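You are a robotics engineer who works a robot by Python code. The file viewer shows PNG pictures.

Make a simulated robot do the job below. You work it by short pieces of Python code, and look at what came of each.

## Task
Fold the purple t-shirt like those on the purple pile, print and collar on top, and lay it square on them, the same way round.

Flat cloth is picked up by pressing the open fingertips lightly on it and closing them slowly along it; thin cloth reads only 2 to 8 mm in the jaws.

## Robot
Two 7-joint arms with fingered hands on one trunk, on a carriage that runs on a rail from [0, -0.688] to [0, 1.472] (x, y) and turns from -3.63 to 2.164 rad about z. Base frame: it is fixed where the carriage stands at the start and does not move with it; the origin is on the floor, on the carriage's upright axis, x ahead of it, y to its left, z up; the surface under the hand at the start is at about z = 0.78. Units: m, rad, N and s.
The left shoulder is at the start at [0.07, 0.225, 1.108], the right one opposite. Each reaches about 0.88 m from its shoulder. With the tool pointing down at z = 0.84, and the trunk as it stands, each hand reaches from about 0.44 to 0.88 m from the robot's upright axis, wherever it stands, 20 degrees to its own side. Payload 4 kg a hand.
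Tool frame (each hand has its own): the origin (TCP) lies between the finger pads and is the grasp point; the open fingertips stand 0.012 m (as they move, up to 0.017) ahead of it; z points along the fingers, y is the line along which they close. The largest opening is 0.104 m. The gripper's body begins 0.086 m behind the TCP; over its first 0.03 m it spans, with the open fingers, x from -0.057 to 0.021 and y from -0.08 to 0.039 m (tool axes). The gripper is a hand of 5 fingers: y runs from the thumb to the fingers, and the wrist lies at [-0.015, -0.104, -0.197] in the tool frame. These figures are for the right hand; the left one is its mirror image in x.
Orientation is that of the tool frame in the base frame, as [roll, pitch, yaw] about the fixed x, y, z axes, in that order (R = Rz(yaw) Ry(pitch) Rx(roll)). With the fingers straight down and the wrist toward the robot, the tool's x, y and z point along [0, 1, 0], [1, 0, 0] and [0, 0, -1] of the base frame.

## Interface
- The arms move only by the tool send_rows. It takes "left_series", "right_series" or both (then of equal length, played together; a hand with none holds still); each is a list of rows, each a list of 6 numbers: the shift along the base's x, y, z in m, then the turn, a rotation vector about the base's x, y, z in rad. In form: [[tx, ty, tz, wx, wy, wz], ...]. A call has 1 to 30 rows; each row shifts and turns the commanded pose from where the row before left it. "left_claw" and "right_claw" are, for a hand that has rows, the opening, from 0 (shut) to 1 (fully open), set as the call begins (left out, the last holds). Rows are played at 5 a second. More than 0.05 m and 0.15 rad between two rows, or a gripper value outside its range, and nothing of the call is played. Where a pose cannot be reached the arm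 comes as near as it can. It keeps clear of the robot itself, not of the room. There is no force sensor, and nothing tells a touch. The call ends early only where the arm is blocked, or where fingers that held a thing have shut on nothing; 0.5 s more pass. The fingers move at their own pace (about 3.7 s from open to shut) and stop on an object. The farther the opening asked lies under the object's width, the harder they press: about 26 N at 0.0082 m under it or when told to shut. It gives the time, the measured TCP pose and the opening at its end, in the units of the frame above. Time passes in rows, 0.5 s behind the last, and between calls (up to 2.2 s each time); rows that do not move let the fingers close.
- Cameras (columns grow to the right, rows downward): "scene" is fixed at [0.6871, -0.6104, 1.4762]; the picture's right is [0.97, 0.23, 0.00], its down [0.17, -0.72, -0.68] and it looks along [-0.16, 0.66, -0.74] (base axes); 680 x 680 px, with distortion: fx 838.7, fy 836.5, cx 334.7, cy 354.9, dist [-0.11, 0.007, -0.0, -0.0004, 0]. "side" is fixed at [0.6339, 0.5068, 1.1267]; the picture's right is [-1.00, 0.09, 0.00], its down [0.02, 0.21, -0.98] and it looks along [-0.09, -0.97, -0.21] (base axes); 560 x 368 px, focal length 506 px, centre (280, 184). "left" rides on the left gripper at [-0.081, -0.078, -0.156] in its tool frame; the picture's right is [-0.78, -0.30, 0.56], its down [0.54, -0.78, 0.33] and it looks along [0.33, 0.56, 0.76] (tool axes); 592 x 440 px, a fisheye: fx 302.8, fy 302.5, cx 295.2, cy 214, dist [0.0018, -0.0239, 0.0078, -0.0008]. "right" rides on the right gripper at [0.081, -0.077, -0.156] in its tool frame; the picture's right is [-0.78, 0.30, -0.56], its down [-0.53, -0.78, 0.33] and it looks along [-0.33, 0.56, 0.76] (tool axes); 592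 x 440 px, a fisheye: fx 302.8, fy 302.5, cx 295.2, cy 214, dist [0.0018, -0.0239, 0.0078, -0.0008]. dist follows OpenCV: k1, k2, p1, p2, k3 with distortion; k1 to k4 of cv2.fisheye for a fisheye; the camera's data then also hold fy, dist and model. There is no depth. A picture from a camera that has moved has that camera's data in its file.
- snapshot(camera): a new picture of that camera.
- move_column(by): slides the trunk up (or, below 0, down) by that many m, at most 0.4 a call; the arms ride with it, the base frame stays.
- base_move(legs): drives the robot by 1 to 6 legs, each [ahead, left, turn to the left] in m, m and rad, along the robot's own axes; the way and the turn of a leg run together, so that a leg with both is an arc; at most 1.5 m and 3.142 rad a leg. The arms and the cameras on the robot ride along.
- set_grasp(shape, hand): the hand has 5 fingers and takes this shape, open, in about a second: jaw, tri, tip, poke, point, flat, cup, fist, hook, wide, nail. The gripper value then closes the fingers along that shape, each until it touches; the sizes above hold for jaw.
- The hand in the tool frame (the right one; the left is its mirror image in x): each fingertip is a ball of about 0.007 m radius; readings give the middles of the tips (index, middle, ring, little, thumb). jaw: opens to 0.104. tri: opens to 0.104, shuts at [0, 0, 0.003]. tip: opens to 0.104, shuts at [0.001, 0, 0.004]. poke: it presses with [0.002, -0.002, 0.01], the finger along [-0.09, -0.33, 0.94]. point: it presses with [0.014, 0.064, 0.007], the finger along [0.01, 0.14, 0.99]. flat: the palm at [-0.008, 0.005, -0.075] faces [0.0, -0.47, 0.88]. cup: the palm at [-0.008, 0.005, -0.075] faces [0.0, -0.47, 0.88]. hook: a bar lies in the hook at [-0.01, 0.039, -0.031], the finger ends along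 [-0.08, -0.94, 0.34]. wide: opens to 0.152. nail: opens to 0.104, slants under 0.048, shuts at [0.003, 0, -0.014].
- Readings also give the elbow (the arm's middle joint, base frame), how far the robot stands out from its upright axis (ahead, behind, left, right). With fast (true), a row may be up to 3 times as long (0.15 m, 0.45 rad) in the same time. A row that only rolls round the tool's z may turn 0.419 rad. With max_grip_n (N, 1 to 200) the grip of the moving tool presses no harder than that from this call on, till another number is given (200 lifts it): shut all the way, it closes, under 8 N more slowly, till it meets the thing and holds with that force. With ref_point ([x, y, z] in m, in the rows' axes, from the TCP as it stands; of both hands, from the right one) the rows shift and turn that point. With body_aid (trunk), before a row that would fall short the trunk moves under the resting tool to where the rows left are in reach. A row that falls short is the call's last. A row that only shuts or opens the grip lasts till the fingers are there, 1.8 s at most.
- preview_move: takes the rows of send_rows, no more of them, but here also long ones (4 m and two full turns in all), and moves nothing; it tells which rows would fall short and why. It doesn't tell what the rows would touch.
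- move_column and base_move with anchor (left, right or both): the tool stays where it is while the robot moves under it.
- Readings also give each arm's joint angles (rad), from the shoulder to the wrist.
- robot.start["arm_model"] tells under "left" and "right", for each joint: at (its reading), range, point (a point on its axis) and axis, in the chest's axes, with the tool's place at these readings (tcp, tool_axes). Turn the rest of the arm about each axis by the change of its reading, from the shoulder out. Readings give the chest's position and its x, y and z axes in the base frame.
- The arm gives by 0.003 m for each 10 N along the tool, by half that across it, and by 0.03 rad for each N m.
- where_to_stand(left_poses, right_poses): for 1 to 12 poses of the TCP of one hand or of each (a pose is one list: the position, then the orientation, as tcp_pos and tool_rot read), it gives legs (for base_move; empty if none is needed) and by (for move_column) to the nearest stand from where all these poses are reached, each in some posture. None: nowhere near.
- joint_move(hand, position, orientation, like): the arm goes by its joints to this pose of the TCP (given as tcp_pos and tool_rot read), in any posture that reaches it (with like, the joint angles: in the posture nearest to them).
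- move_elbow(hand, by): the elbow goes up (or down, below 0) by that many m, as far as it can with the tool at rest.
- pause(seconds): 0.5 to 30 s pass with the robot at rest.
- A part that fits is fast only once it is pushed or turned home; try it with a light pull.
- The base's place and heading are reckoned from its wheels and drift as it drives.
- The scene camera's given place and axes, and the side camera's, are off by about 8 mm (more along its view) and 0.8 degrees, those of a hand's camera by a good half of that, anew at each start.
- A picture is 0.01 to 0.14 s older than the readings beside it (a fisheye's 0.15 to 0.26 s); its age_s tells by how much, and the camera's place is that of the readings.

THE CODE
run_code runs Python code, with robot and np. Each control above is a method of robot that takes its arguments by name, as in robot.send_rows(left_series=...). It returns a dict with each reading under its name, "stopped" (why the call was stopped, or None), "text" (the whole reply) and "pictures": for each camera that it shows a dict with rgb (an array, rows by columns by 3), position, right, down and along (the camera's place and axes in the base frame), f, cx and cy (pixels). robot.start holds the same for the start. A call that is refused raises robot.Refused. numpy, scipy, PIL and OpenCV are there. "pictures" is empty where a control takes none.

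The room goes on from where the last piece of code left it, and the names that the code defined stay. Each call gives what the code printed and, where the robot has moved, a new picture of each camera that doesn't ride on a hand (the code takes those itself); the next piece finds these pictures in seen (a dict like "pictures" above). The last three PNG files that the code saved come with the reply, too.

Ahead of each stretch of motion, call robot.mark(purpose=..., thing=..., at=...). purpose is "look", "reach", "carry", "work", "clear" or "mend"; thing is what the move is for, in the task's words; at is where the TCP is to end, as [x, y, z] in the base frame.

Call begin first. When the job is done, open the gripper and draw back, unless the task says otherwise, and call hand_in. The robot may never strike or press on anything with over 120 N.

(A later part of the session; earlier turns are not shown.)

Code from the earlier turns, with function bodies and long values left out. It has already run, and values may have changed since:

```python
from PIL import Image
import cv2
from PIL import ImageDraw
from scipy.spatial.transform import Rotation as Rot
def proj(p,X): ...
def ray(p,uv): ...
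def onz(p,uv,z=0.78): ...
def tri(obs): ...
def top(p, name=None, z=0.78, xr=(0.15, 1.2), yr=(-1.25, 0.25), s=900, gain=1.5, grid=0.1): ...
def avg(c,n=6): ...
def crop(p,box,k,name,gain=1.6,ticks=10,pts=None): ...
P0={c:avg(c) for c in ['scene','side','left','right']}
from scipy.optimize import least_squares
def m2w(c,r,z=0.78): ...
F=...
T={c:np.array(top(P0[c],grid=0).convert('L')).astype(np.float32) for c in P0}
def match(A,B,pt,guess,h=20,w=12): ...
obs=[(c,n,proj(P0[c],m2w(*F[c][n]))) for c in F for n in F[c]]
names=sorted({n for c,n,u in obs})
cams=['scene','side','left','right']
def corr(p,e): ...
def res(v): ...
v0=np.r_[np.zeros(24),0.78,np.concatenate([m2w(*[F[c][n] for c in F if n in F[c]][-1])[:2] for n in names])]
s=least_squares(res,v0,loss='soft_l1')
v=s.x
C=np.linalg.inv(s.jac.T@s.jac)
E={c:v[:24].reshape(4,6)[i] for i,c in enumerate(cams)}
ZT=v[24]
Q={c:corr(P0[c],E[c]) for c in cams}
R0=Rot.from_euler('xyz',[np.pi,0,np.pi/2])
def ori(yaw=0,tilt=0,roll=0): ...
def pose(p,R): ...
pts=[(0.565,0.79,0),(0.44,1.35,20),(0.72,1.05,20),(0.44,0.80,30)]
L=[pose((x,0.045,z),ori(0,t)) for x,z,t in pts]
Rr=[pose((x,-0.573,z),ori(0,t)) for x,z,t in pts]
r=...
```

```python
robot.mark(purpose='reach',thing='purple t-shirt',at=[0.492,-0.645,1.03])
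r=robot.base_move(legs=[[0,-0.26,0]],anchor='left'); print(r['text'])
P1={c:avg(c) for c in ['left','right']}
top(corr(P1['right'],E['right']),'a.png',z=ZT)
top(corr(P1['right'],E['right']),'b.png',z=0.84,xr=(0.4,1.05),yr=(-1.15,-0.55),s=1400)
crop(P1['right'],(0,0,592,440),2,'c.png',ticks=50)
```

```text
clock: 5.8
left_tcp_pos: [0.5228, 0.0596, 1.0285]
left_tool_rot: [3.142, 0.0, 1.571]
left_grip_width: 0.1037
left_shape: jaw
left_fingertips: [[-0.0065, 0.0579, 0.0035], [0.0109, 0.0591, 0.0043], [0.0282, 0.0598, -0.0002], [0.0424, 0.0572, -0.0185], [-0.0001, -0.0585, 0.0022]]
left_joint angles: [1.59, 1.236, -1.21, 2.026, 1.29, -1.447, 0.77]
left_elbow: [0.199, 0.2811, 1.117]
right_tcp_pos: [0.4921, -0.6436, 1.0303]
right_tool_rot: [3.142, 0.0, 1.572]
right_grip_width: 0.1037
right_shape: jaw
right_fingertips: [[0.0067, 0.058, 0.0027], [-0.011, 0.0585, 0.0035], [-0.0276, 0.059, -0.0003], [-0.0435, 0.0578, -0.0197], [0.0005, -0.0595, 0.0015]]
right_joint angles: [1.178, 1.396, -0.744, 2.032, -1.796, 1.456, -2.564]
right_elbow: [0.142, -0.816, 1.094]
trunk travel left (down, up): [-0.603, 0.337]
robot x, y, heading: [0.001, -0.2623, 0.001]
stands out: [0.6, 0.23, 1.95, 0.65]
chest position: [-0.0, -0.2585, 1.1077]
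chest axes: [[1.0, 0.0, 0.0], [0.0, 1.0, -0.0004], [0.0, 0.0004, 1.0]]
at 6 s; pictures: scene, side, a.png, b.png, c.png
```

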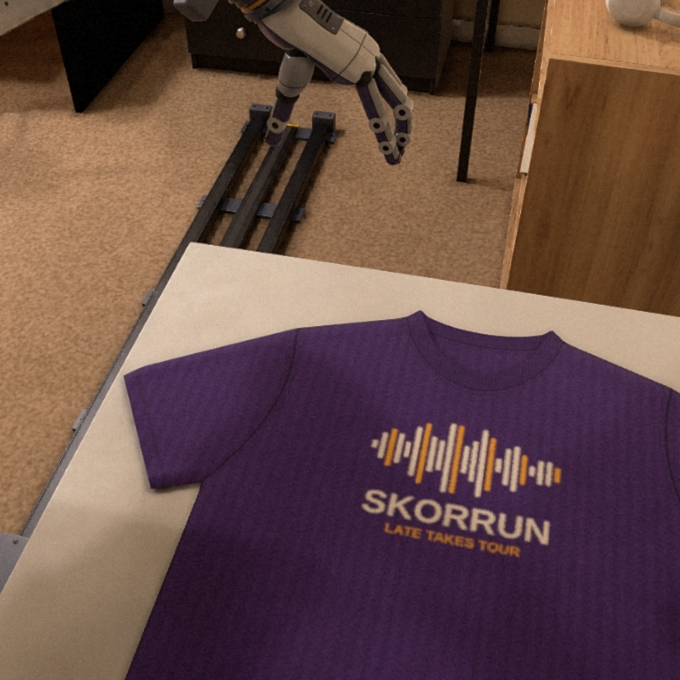

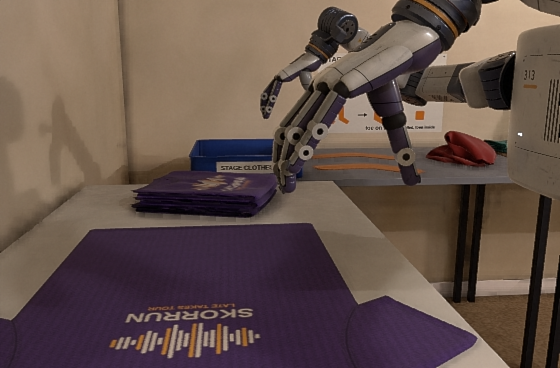

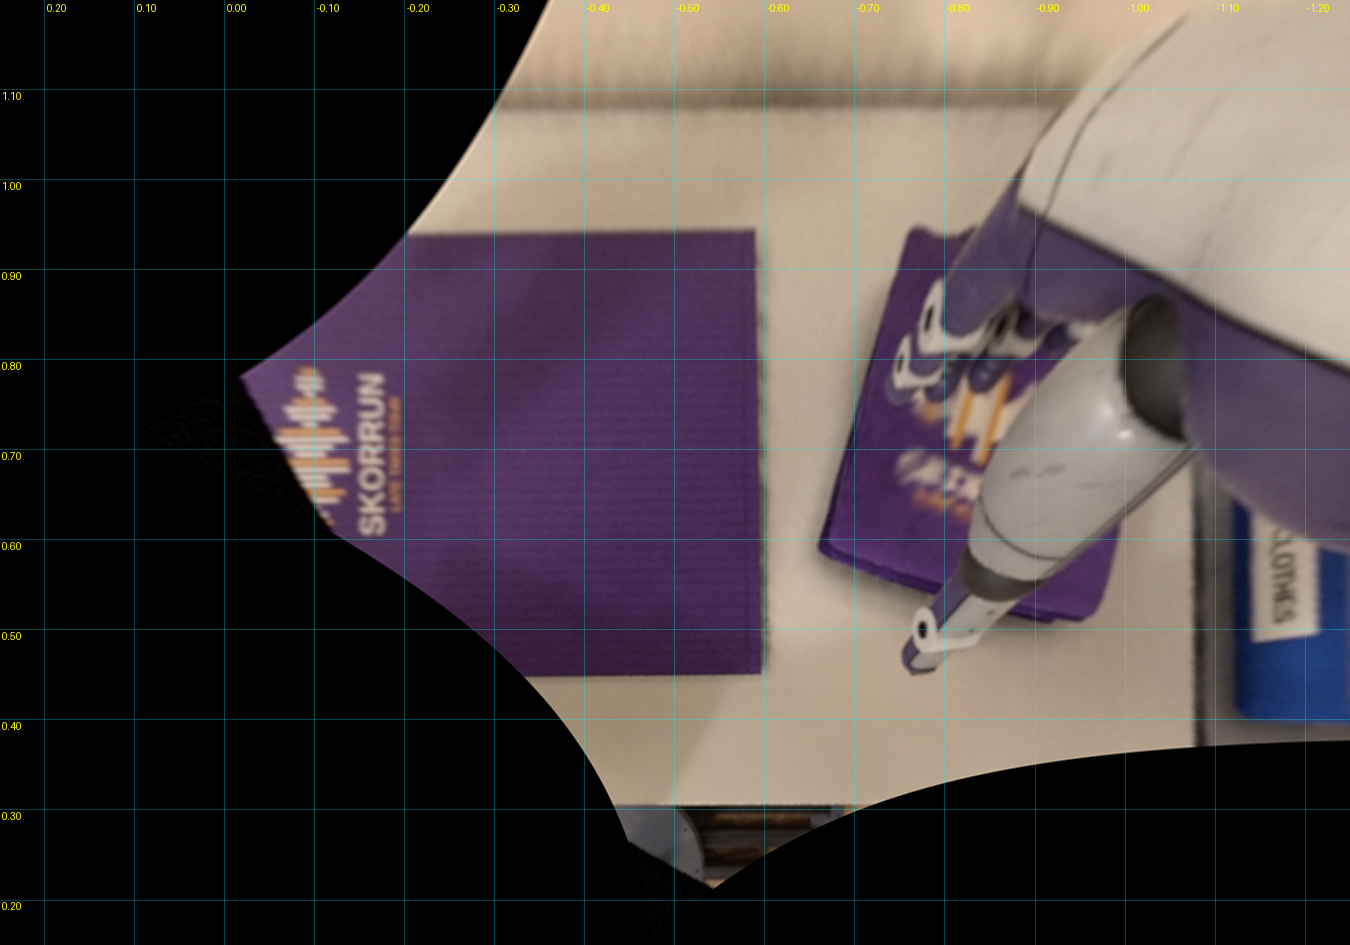

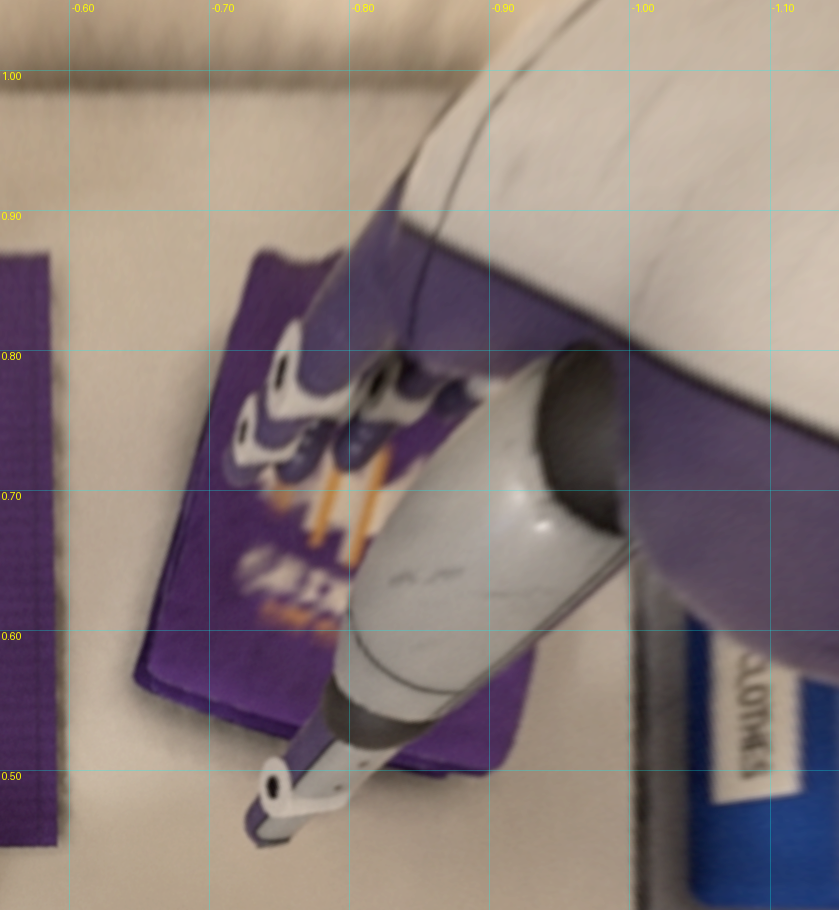

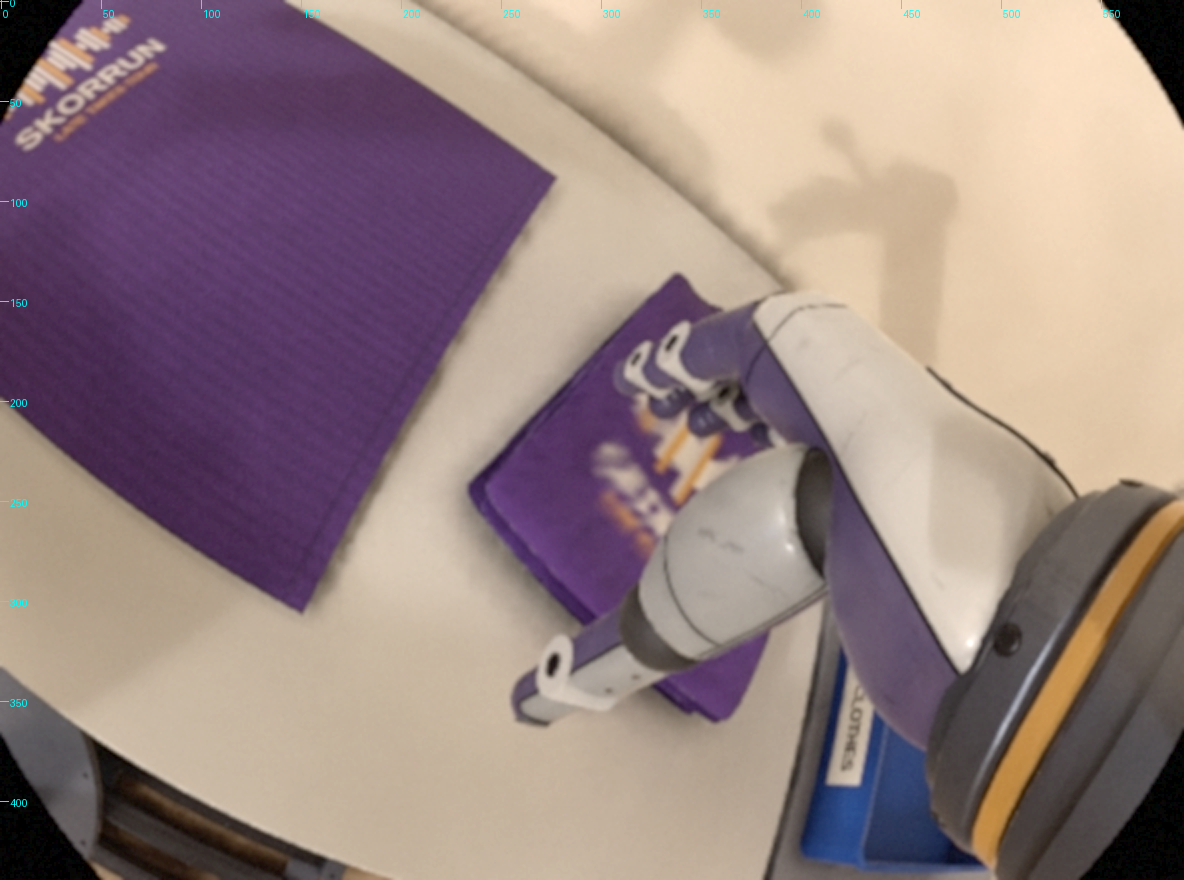

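```python
from scipy.spatial.transform import Slerp
CMD={h:(np.array(r[h+'_tcp_pos']),Rot.from_euler('xyz',r[h+'_tool_rot'])) for h in ('left','right')}
LAST=r
def rows_from(start,poses):
    p,R=start; out=[]
    for q,S in poses:
        out.append([float(a) for a in np.r_[np.asarray(q)-p,(S*R.inv()).as_rotvec()]]); p,R=np.asarray(q,float),S
    return out
def seg(a,b,n,ease=True):
    sl=Slerp([0,1],Rot.concatenate([a[1],b[1]])); o=[]
    for i in range(1,n+1):
        t=i/n
        if ease: t=0.5*t+0.5*(3*t*t-2*t**3)
        o.append((np.asarray(a[0])*(1-t)+np.asarray(b[0])*t,sl(min(t,1))))
    return o
def brief(r):
    print('t',r['clock'],'stopped',r['stopped'],'chest',r['chest position'])
    for h in ('left','right'):
        p=np.array(r[h+'_tcp_pos']); R=Rot.from_euler('xyz',r[h+'_tool_rot'])
        print(h,p,'err mm',np.round((p-CMD[h][0])*1e3,1),'rot err',np.round((R*CMD[h][1].inv()).as_rotvec(),3),'grip',r[h+'_grip_width'],'q',r[h+'_joint angles'],'elb',r[h+'_elbow'])
def play(L=None,Rr=None,lc=None,rc=None,preview=False,**kw):
    global LAST
    a={}
    if L is not None: a['left_series']=rows_from(CMD['left'],L)
    if Rr is not None: a['right_series']=rows_from(CMD['right'],Rr)
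    if preview:
        r=robot.preview_move(**a); print(r['text']); return r
    if lc is not None: a['left_claw']=lc
    if rc is not None: a['right_claw']=rc
    r=robot.send_rows(**a,**kw); LAST=r
    if L is not None: CMD['left']=(np.asarray(L[-1][0],float),L[-1][1])
    if Rr is not None: CMD['right']=(np.asarray(Rr[-1][0],float),Rr[-1][1])
    brief(r)
    extra=[l for l in r['text'].split('\n') if not any(l.startswith(k) for k in ('clock','left_','right_','trunk','robot x','stands','chest'))]
    if extra: print(extra)
    return r
gl=(np.array([0.560,0.042,0.825]),ori()); gr=(np.array([0.560,-0.572,0.825]),ori())
L=seg(CMD['left'],gl,8); Rr=seg(CMD['right'],gr,8)
pv=play(L,Rr,preview=True)
```

```text
every row is in reach
left fingertips at the last pose, as now bent (base frame): [[0.618, 0.036, 0.822], [0.619, 0.053, 0.821], [0.62, 0.07, 0.825], [0.617, 0.085, 0.844], [0.501, 0.042, 0.823]]
right fingertips at the last pose, as now bent (base frame): [[0.618, -0.567, 0.822], [0.619, -0.584, 0.821], [0.619, -0.601, 0.825], [0.617, -0.616, 0.844], [0.501, -0.573, 0.823]]
at 6 s; pictures: scene, side
```

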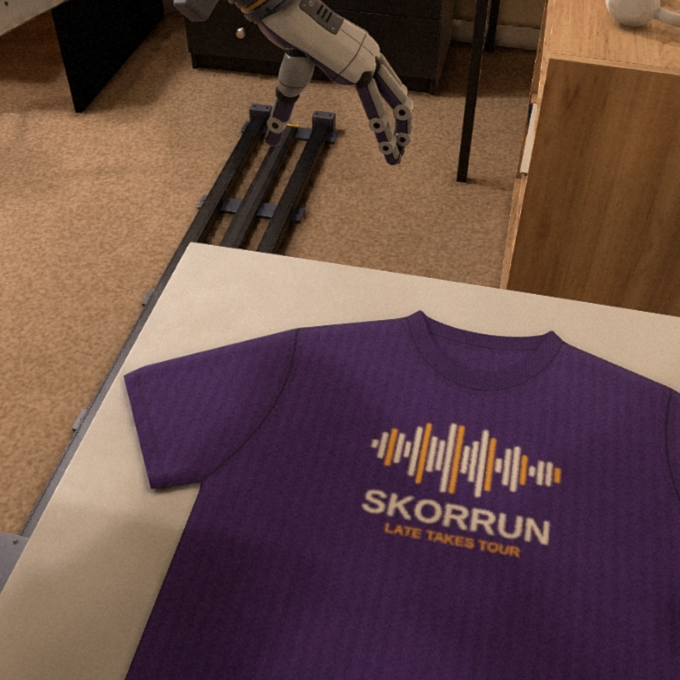

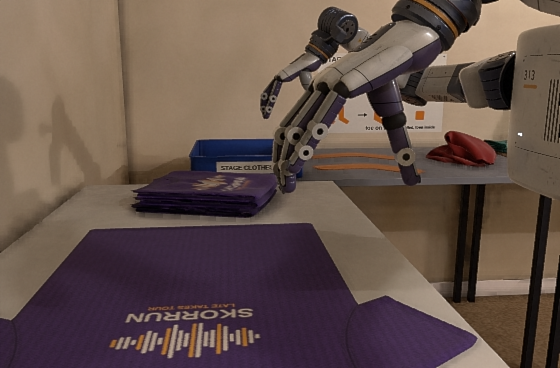

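```python
robot.mark(purpose='reach',thing='purple t-shirt',at=[0.56,-0.572,0.825])
r=play(L,Rr,lc=0.62,rc=0.62)
print(r['left_fingertips'],r['right_fingertips'])
P2={c:avg(c) for c in ['left','right']}
top(corr(P2['left'],E['left']),'a.png',z=ZT,xr=(0.3,1.0),yr=(-0.3,0.25),s=1300)
top(corr(P2['right'],E['right']),'b.png',z=ZT,xr=(0.3,1.0),yr=(-0.85,-0.15),s=1300)
```

```text
t 7.9 stopped None chest [-0.0001, -0.259, 1.1084]
left [0.5598 0.0409 0.8246] err mm [-0.2 -1.1 -0.4] rot err [ 0.     0.002 -0.002] grip 0.0657 q [1.216, 1.15, -1.407, 1.944, 0.864, -1.049, 0.953] elb [0.218, 0.268, 1.057]
right [ 0.56   -0.5729  0.8246] err mm [ 0.  -0.9 -0.4] rot err [-0.     0.     0.001] grip 0.0657 q [0.869, 1.122, -0.977, 1.93, -2.302, 1.141, -2.34] elb [0.201, -0.783, 1.012]
["left joints allow a turn about the tool's z of: [3.491, -2.269]", "right joints allow a turn about the tool's z of: [5.585, -0.349]"]
[[-0.0065, 0.0386, 0.0041], [0.0109, 0.0402, 0.0041], [0.027, 0.0402, 0.0001], [0.0431, 0.0428, -0.0122], [0.0002, -0.0405, 0.0023]] [[0.006, 0.0389, 0.0037], [-0.0104, 0.0392, 0.0034], [-0.0265, 0.04, 0.0007], [-0.0438, 0.0418, -0.0115], [0.001, -0.0405, 0.0029]]
at 8 s; pictures: scene, side, a.png, b.png
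```

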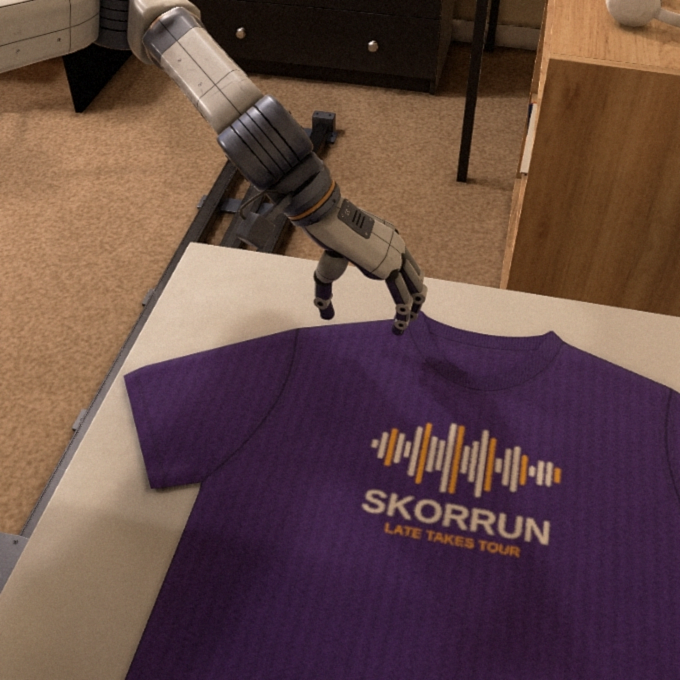

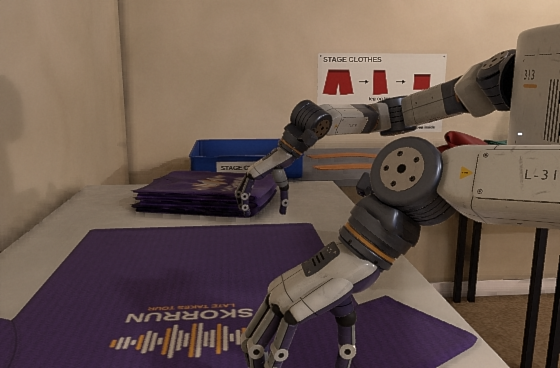

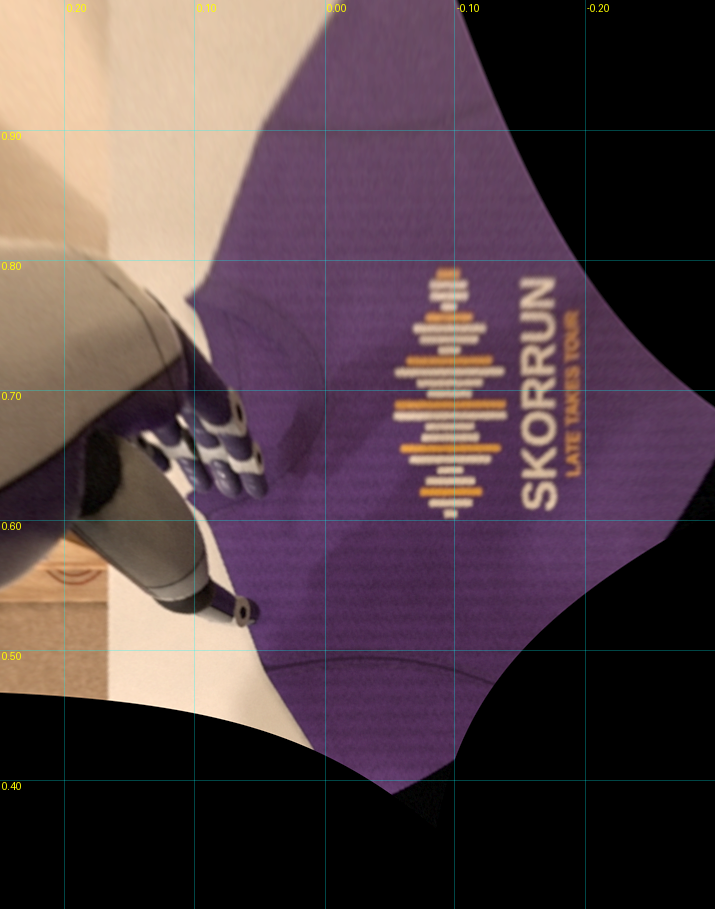

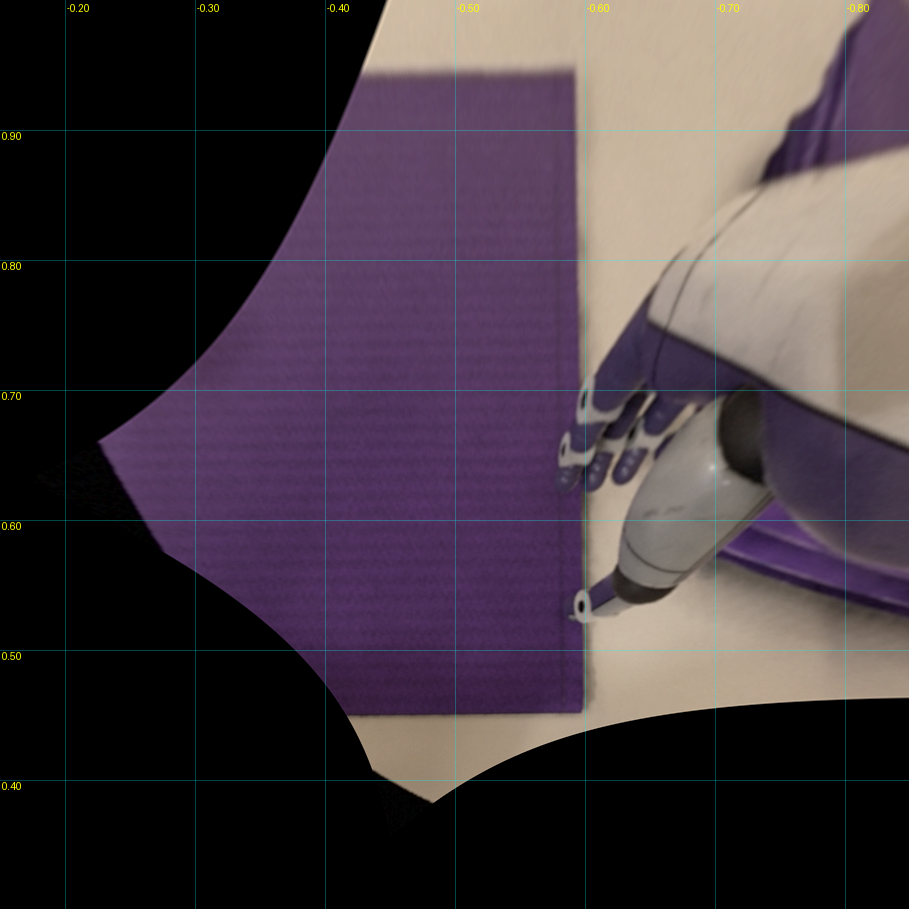

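```python
robot.mark(purpose='reach',thing='purple t-shirt',at=[0.56,-0.571,0.791])
L=seg(CMD['left'],(np.array([0.560,0.039,0.791]),ori()),4); Rr=seg(CMD['right'],(np.array([0.560,-0.571,0.791]),ori()),4)
r=play(L,Rr)
print(r['left_fingertips'],r['right_fingertips'])
def hands(name='h.png',k=1.5,gain=1.6):
    ps={c:avg(c,3) for c in ['left','right']}
    a=np.concatenate([ps['left']['rgb'],ps['right']['rgb']],1)
    a=cv2.resize(a,None,fx=k,fy=k,interpolation=cv2.INTER_CUBIC)
    Image.fromarray((255*np.clip(a/255*gain,0,1)**0.7).astype(np.uint8)).save(name); return ps
H=hands()
```

```text
t 9.2 stopped None chest [-0.0009, -0.2588, 1.1086]
left [0.5599 0.0388 0.7937] err mm [-0.1 -0.2  2.7] rot err [ 0.002 -0.004  0.   ] grip 0.0657 q [1.152, 1.127, -1.422, 1.916, 0.785, -0.998, 0.993] elb [0.221, 0.265, 1.045]
right [ 0.56   -0.5715  0.7933] err mm [ 0.  -0.5  2.3] rot err [ 0.    -0.006  0.002] grip 0.0654 q [0.817, 1.105, -1.002, 1.902, -2.37, 1.077, -2.314] elb [0.2, -0.78, 1.001]
["left joints allow a turn about the tool's z of: [3.491, -2.269]", "right joints allow a turn about the tool's z of: [5.585, -0.349]"]
[[-0.0065, 0.0386, 0.0041], [0.0112, 0.039, 0.0039], [0.027, 0.0402, 0.0001], [0.0431, 0.0428, -0.0122], [0.0002, -0.0405, 0.0023]] [[0.006, 0.0389, 0.0037], [-0.0104, 0.0392, 0.0034], [-0.0265, 0.04, 0.0007], [-0.0438, 0.0418, -0.0115], [0.001, -0.0405, 0.0029]]
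at 9 s; pictures: scene, side, h.png
```

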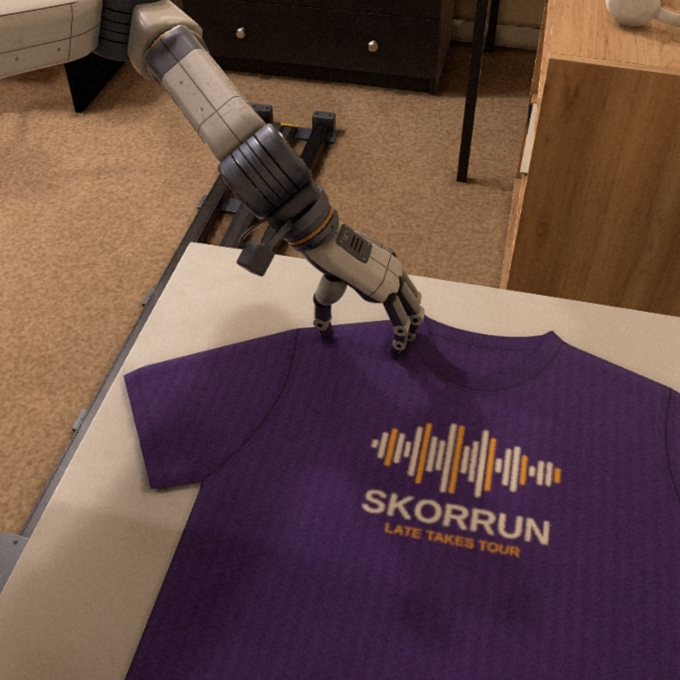

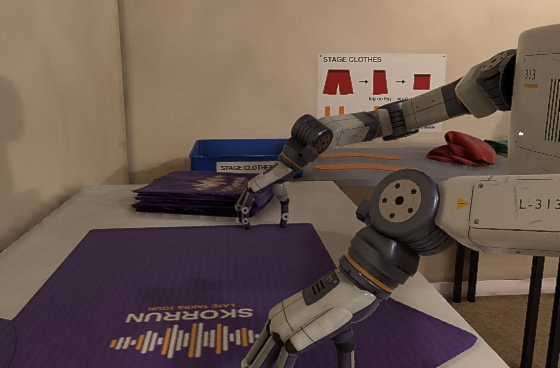

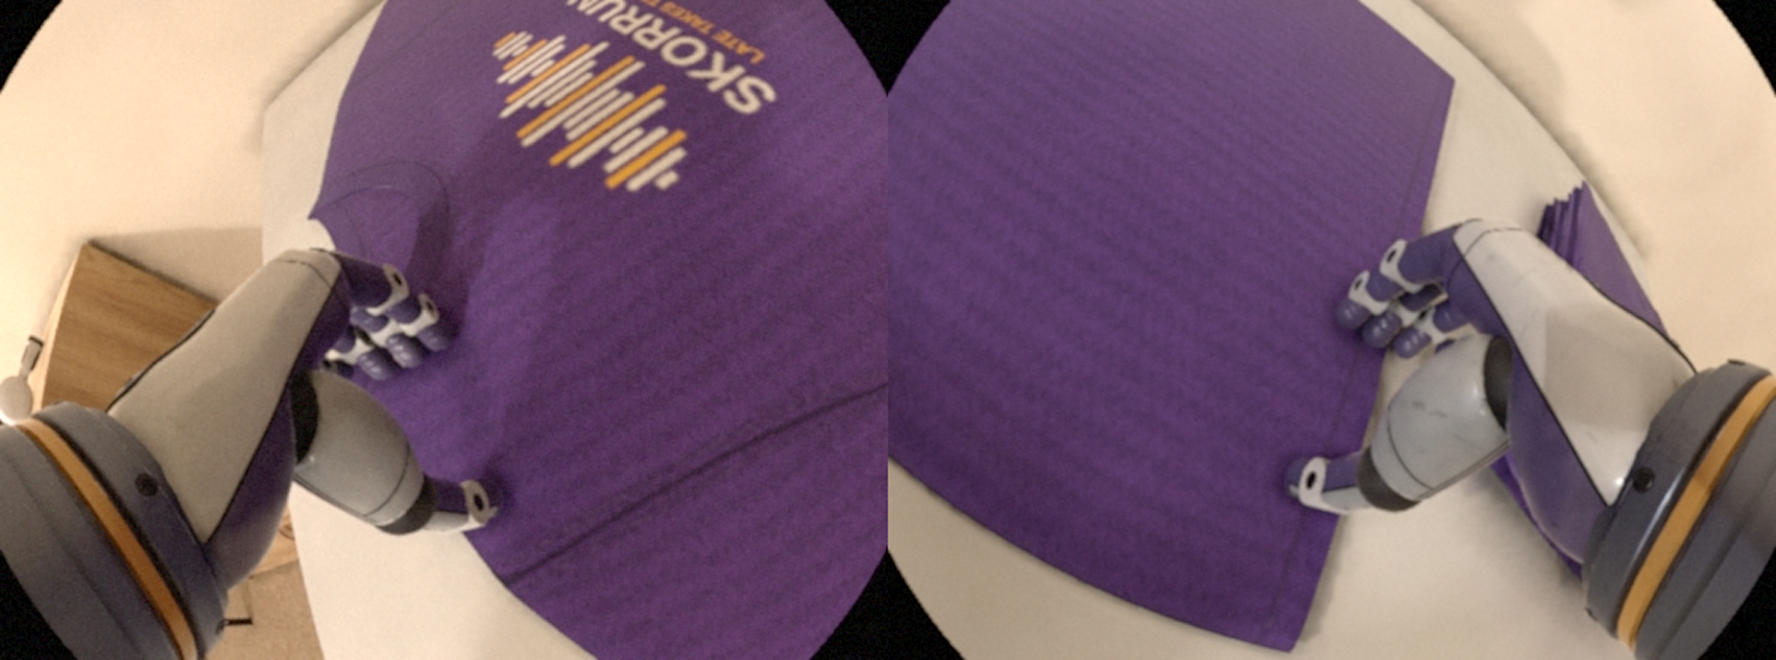

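```python
robot.mark(purpose='work',thing='purple t-shirt',at=[0.56,-0.571,0.791])
L=seg(CMD['left'],(np.array([0.560,0.039,0.7915]),ori(0,0.8)),4); Rr=seg(CMD['right'],(np.array([0.560,-0.571,0.791]),ori(0,0.8)),4)
r=play(L,Rr,lc=0.3,rc=0.3)
print(r['left_fingertips'],r['right_fingertips'])
H=hands()
```

```text
t 10.5 stopped None chest [-0.0003, -0.2589, 1.1083]
left [0.5599 0.0386 0.7924] err mm [-0.1 -0.4  0.9] rot err [ 0.     0.001 -0.002] grip 0.0236 q [1.147, 1.133, -1.422, 1.922, 0.773, -0.99, 1.002] elb [0.219, 0.265, 1.044]
right [ 0.56   -0.5716  0.7917] err mm [ 0.  -0.6  0.7] rot err [0.002 0.005 0.002] grip 0.0236 q [0.812, 1.107, -1.002, 1.904, -2.375, 1.07, -2.311] elb [0.199, -0.781, 1.001]
["left joints allow a turn about the tool's z of: [3.491, -2.269]", "right joints allow a turn about the tool's z of: [5.585, -0.349]"]
[[-0.0062, 0.0135, 0.0021], [0.011, 0.0168, 0.0033], [0.0265, 0.0175, -0.0003], [0.0433, 0.0186, -0.0115], [-0.0023, -0.0064, -0.0025]] [[0.005, 0.013, 0.0017], [-0.0106, 0.0158, 0.002], [-0.0275, 0.0157, 0.0003], [-0.0427, 0.0181, -0.0125], [0.0017, -0.0056, -0.002]]
at 11 s; pictures: scene, side, h.png
```

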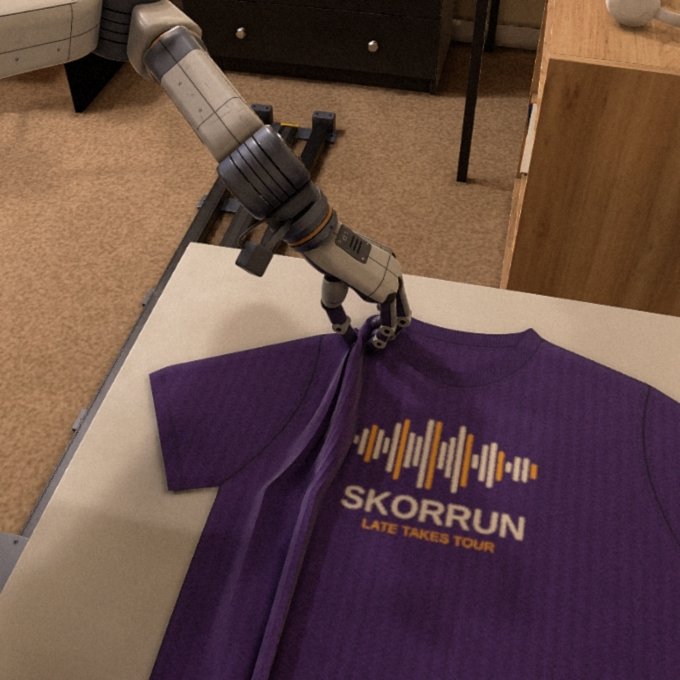

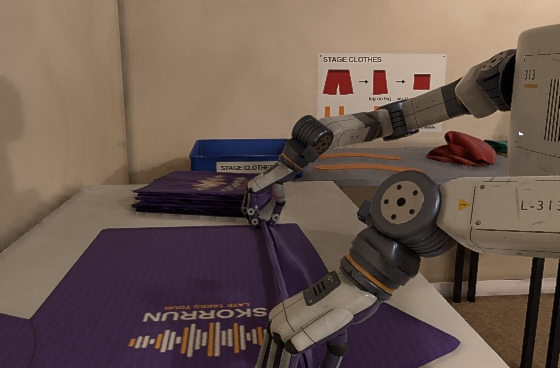

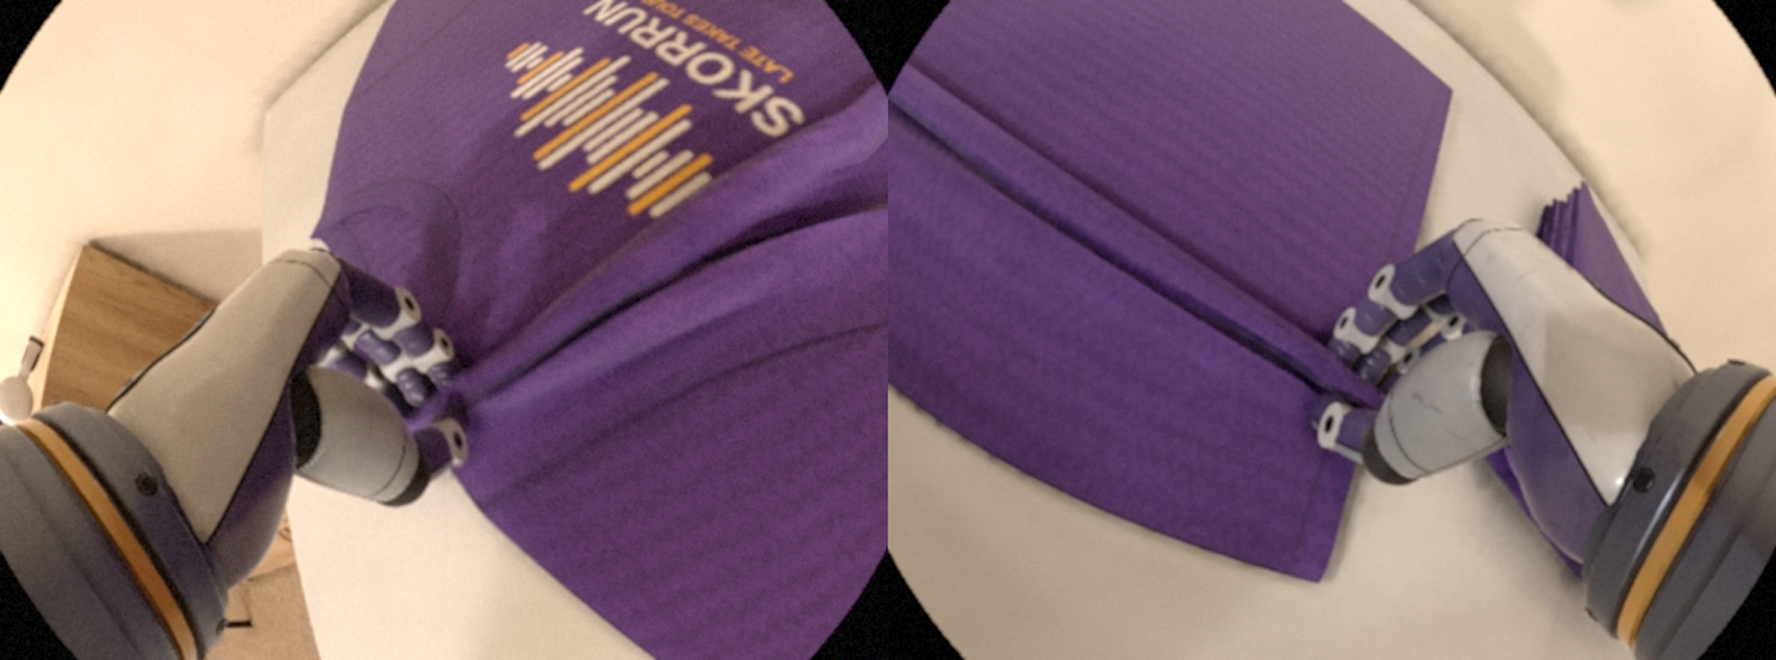

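```python
r=play([CMD['left']]*3,[CMD['right']]*3,lc=0,rc=0)
print(r['left_fingertips'],r['right_fingertips'])
H=hands()
```

```text
t 12.4 stopped None chest [-0.0008, -0.2593, 1.1084]
left [0.5596 0.0377 0.7935] err mm [-0.4 -1.3  2. ] rot err [-0.002  0.    -0.004] grip 0.0065 q [1.147, 1.133, -1.422, 1.923, 0.773, -0.988, 1.002] elb [0.219, 0.265, 1.044]
right [ 0.5601 -0.5723  0.7927] err mm [ 0.1 -1.3  1.7] rot err [ 0.002 -0.004  0.002] grip 0.0057 q [0.81, 1.11, -1.002, 1.908, -2.384, 1.065, -2.306] elb [0.198, -0.781, 1.001]
["left joints allow a turn about the tool's z of: [3.491, -2.269]", "right joints allow a turn about the tool's z of: [5.585, -0.349]"]
[[-0.0032, 0.0113, 0.0034], [0.0111, 0.0091, 0.0032], [0.028, 0.0056, 0.0008], [0.0431, 0.0069, -0.0123], [-0.0001, -0.0057, 0.0008]] [[0.0132, 0.0073, 0.0038], [-0.0113, 0.0087, 0.003], [-0.027, 0.005, 0.0014], [-0.0434, 0.0075, -0.0119], [0.0035, -0.0063, 0.0012]]
at 13 s; pictures: scene, side, h.png
```

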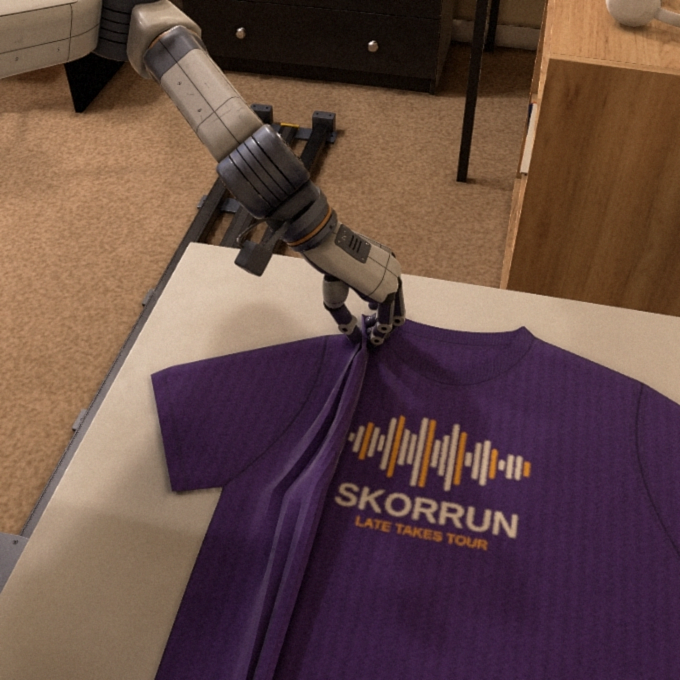

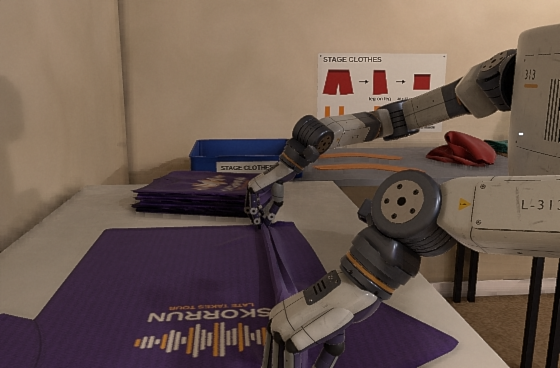

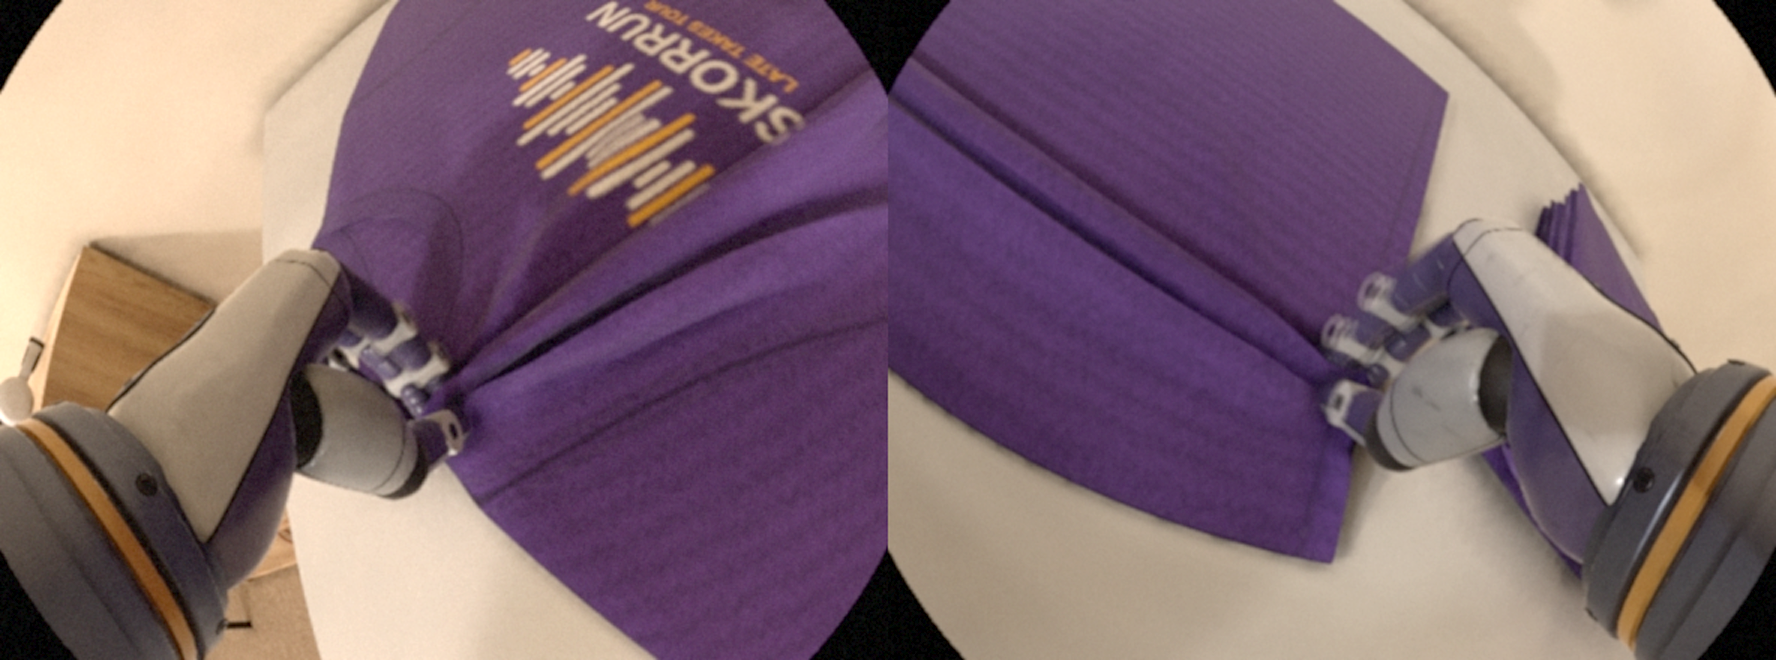

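```python
YL,YR=0.042,-0.574
def both(x,z,t,yl=None,yr=None,dx=0):
    return (np.array([x+dx,YL if yl is None else yl,z]),ori(0,t)),(np.array([x-dx,YR if yr is None else yr,z]),ori(0,t))
def path2(keys,ease=True):
    L=[];Rr=[]; a=(CMD['left'],CMD['right'])
    for b,n in keys:
        L+=seg(a[0],b[0],n,ease); Rr+=seg(a[1],b[1],n,ease); a=b
    return L,Rr
L,Rr=path2([(both(0.55,0.96,3),8),(both(0.46,1.35,20),14)])
pv=play(L,Rr,preview=True)
robot.mark(purpose='work',thing='purple t-shirt',at=[0.55,-0.574,0.96])
r=play(L[:8],Rr[:8])
H=hands()
```

```text
every row is in reach
left fingertips at the last pose, as now bent (base frame): [[0.471, 0.04, 1.35], [0.469, 0.053, 1.349], [0.464, 0.07, 1.351], [0.46, 0.085, 1.363], [0.454, 0.042, 1.347]]
right fingertips at the last pose, as now bent (base frame): [[0.47, -0.568, 1.349], [0.468, -0.587, 1.349], [0.463, -0.602, 1.35], [0.46, -0.617, 1.363], [0.457, -0.574, 1.349]]
t 15.8 stopped None chest [0.0, -0.2589, 1.1075]
left [0.5501 0.0415 0.9605] err mm [ 0.1 -0.5  0.5] rot err [-0.002 -0.002 -0.002] grip 0.0042 q [1.429, 1.204, -1.262, 2.044, 1.086, -1.276, 0.864] elb [0.209, 0.277, 1.094]
right [ 0.5499 -0.575   0.9595] err mm [-0.1 -1.  -0.5] rot err [ 0.    -0.002  0.   ] grip 0.0 q [1.086, 1.169, -0.85, 2.03, -2.103, 1.379, -2.388] elb [0.206, -0.791, 1.051]
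["left joints allow a turn about the tool's z of: [3.491, -2.269]", "right joints allow a turn about the tool's z of: [5.585, -0.349]"]
at 17 s; pictures: scene, side, h.png
```

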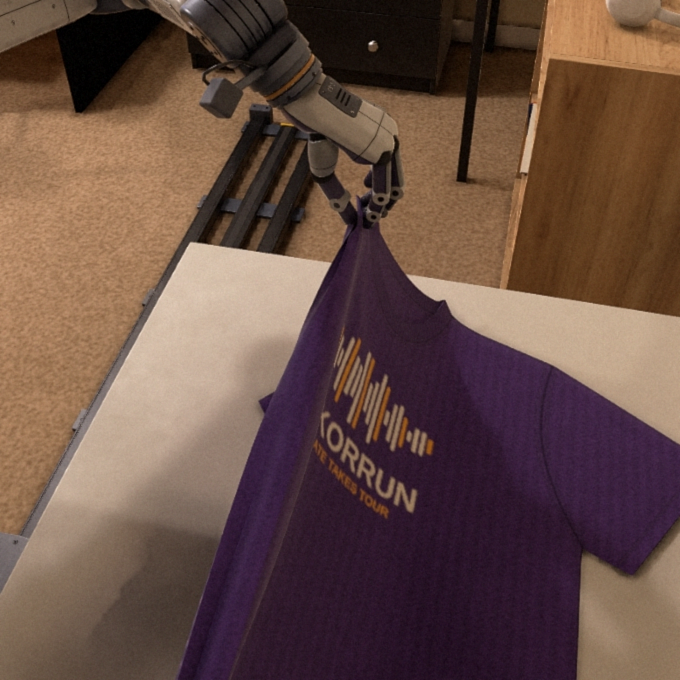

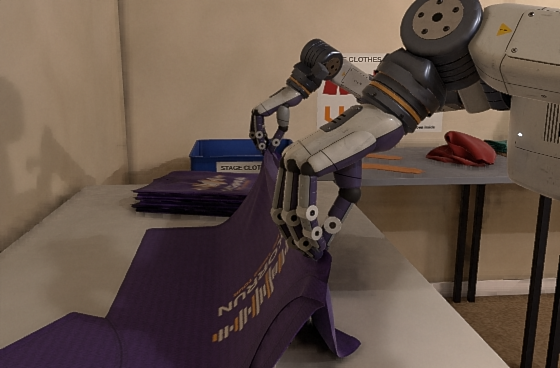

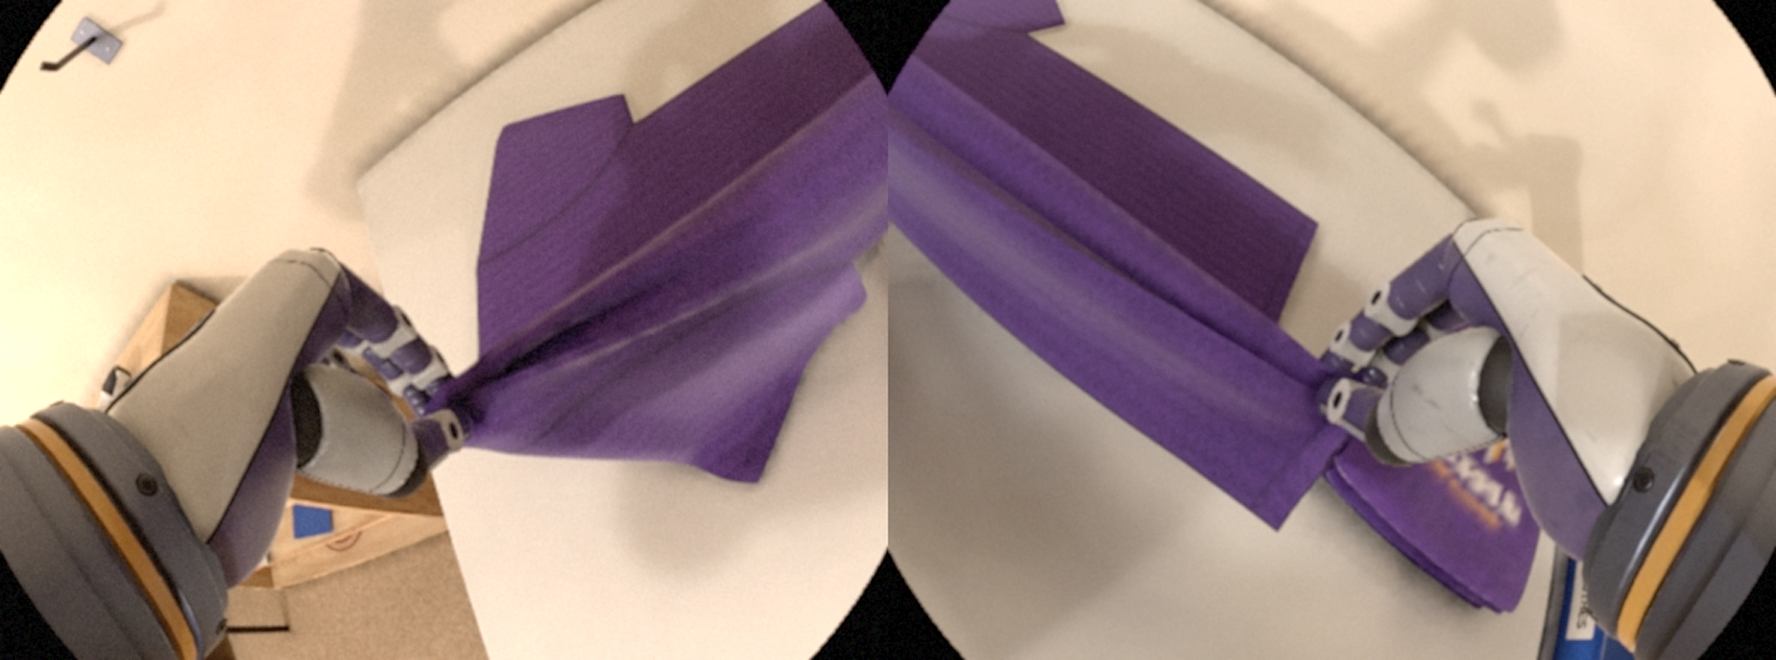

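```python
crop(H['right'],(200,170,400,370),5,'a.png',gain=2.2,ticks=20)
crop(H['left'],(220,170,420,370),5,'b.png',gain=2.2,ticks=20)
S=avg('side',4); crop(S,(200,100,380,368),4,'c.png',gain=2.2,ticks=20)
print(r['left_fingertips'],r['right_fingertips'])
```

```text
[[-0.0023, 0.0105, 0.0041], [0.0097, 0.0081, 0.0037], [0.028, 0.0042, 0.001], [0.0428, 0.0035, -0.0119], [-0.0001, -0.0057, 0.0008]] [[0.0051, 0.0085, 0.0051], [-0.0115, 0.0063, 0.0041], [-0.0266, 0.0004, 0.0009], [-0.0426, 0.0032, -0.0119], [-0.0005, -0.0026, 0.0005]]
at 17 s; pictures: a.png, b.png, c.png
```

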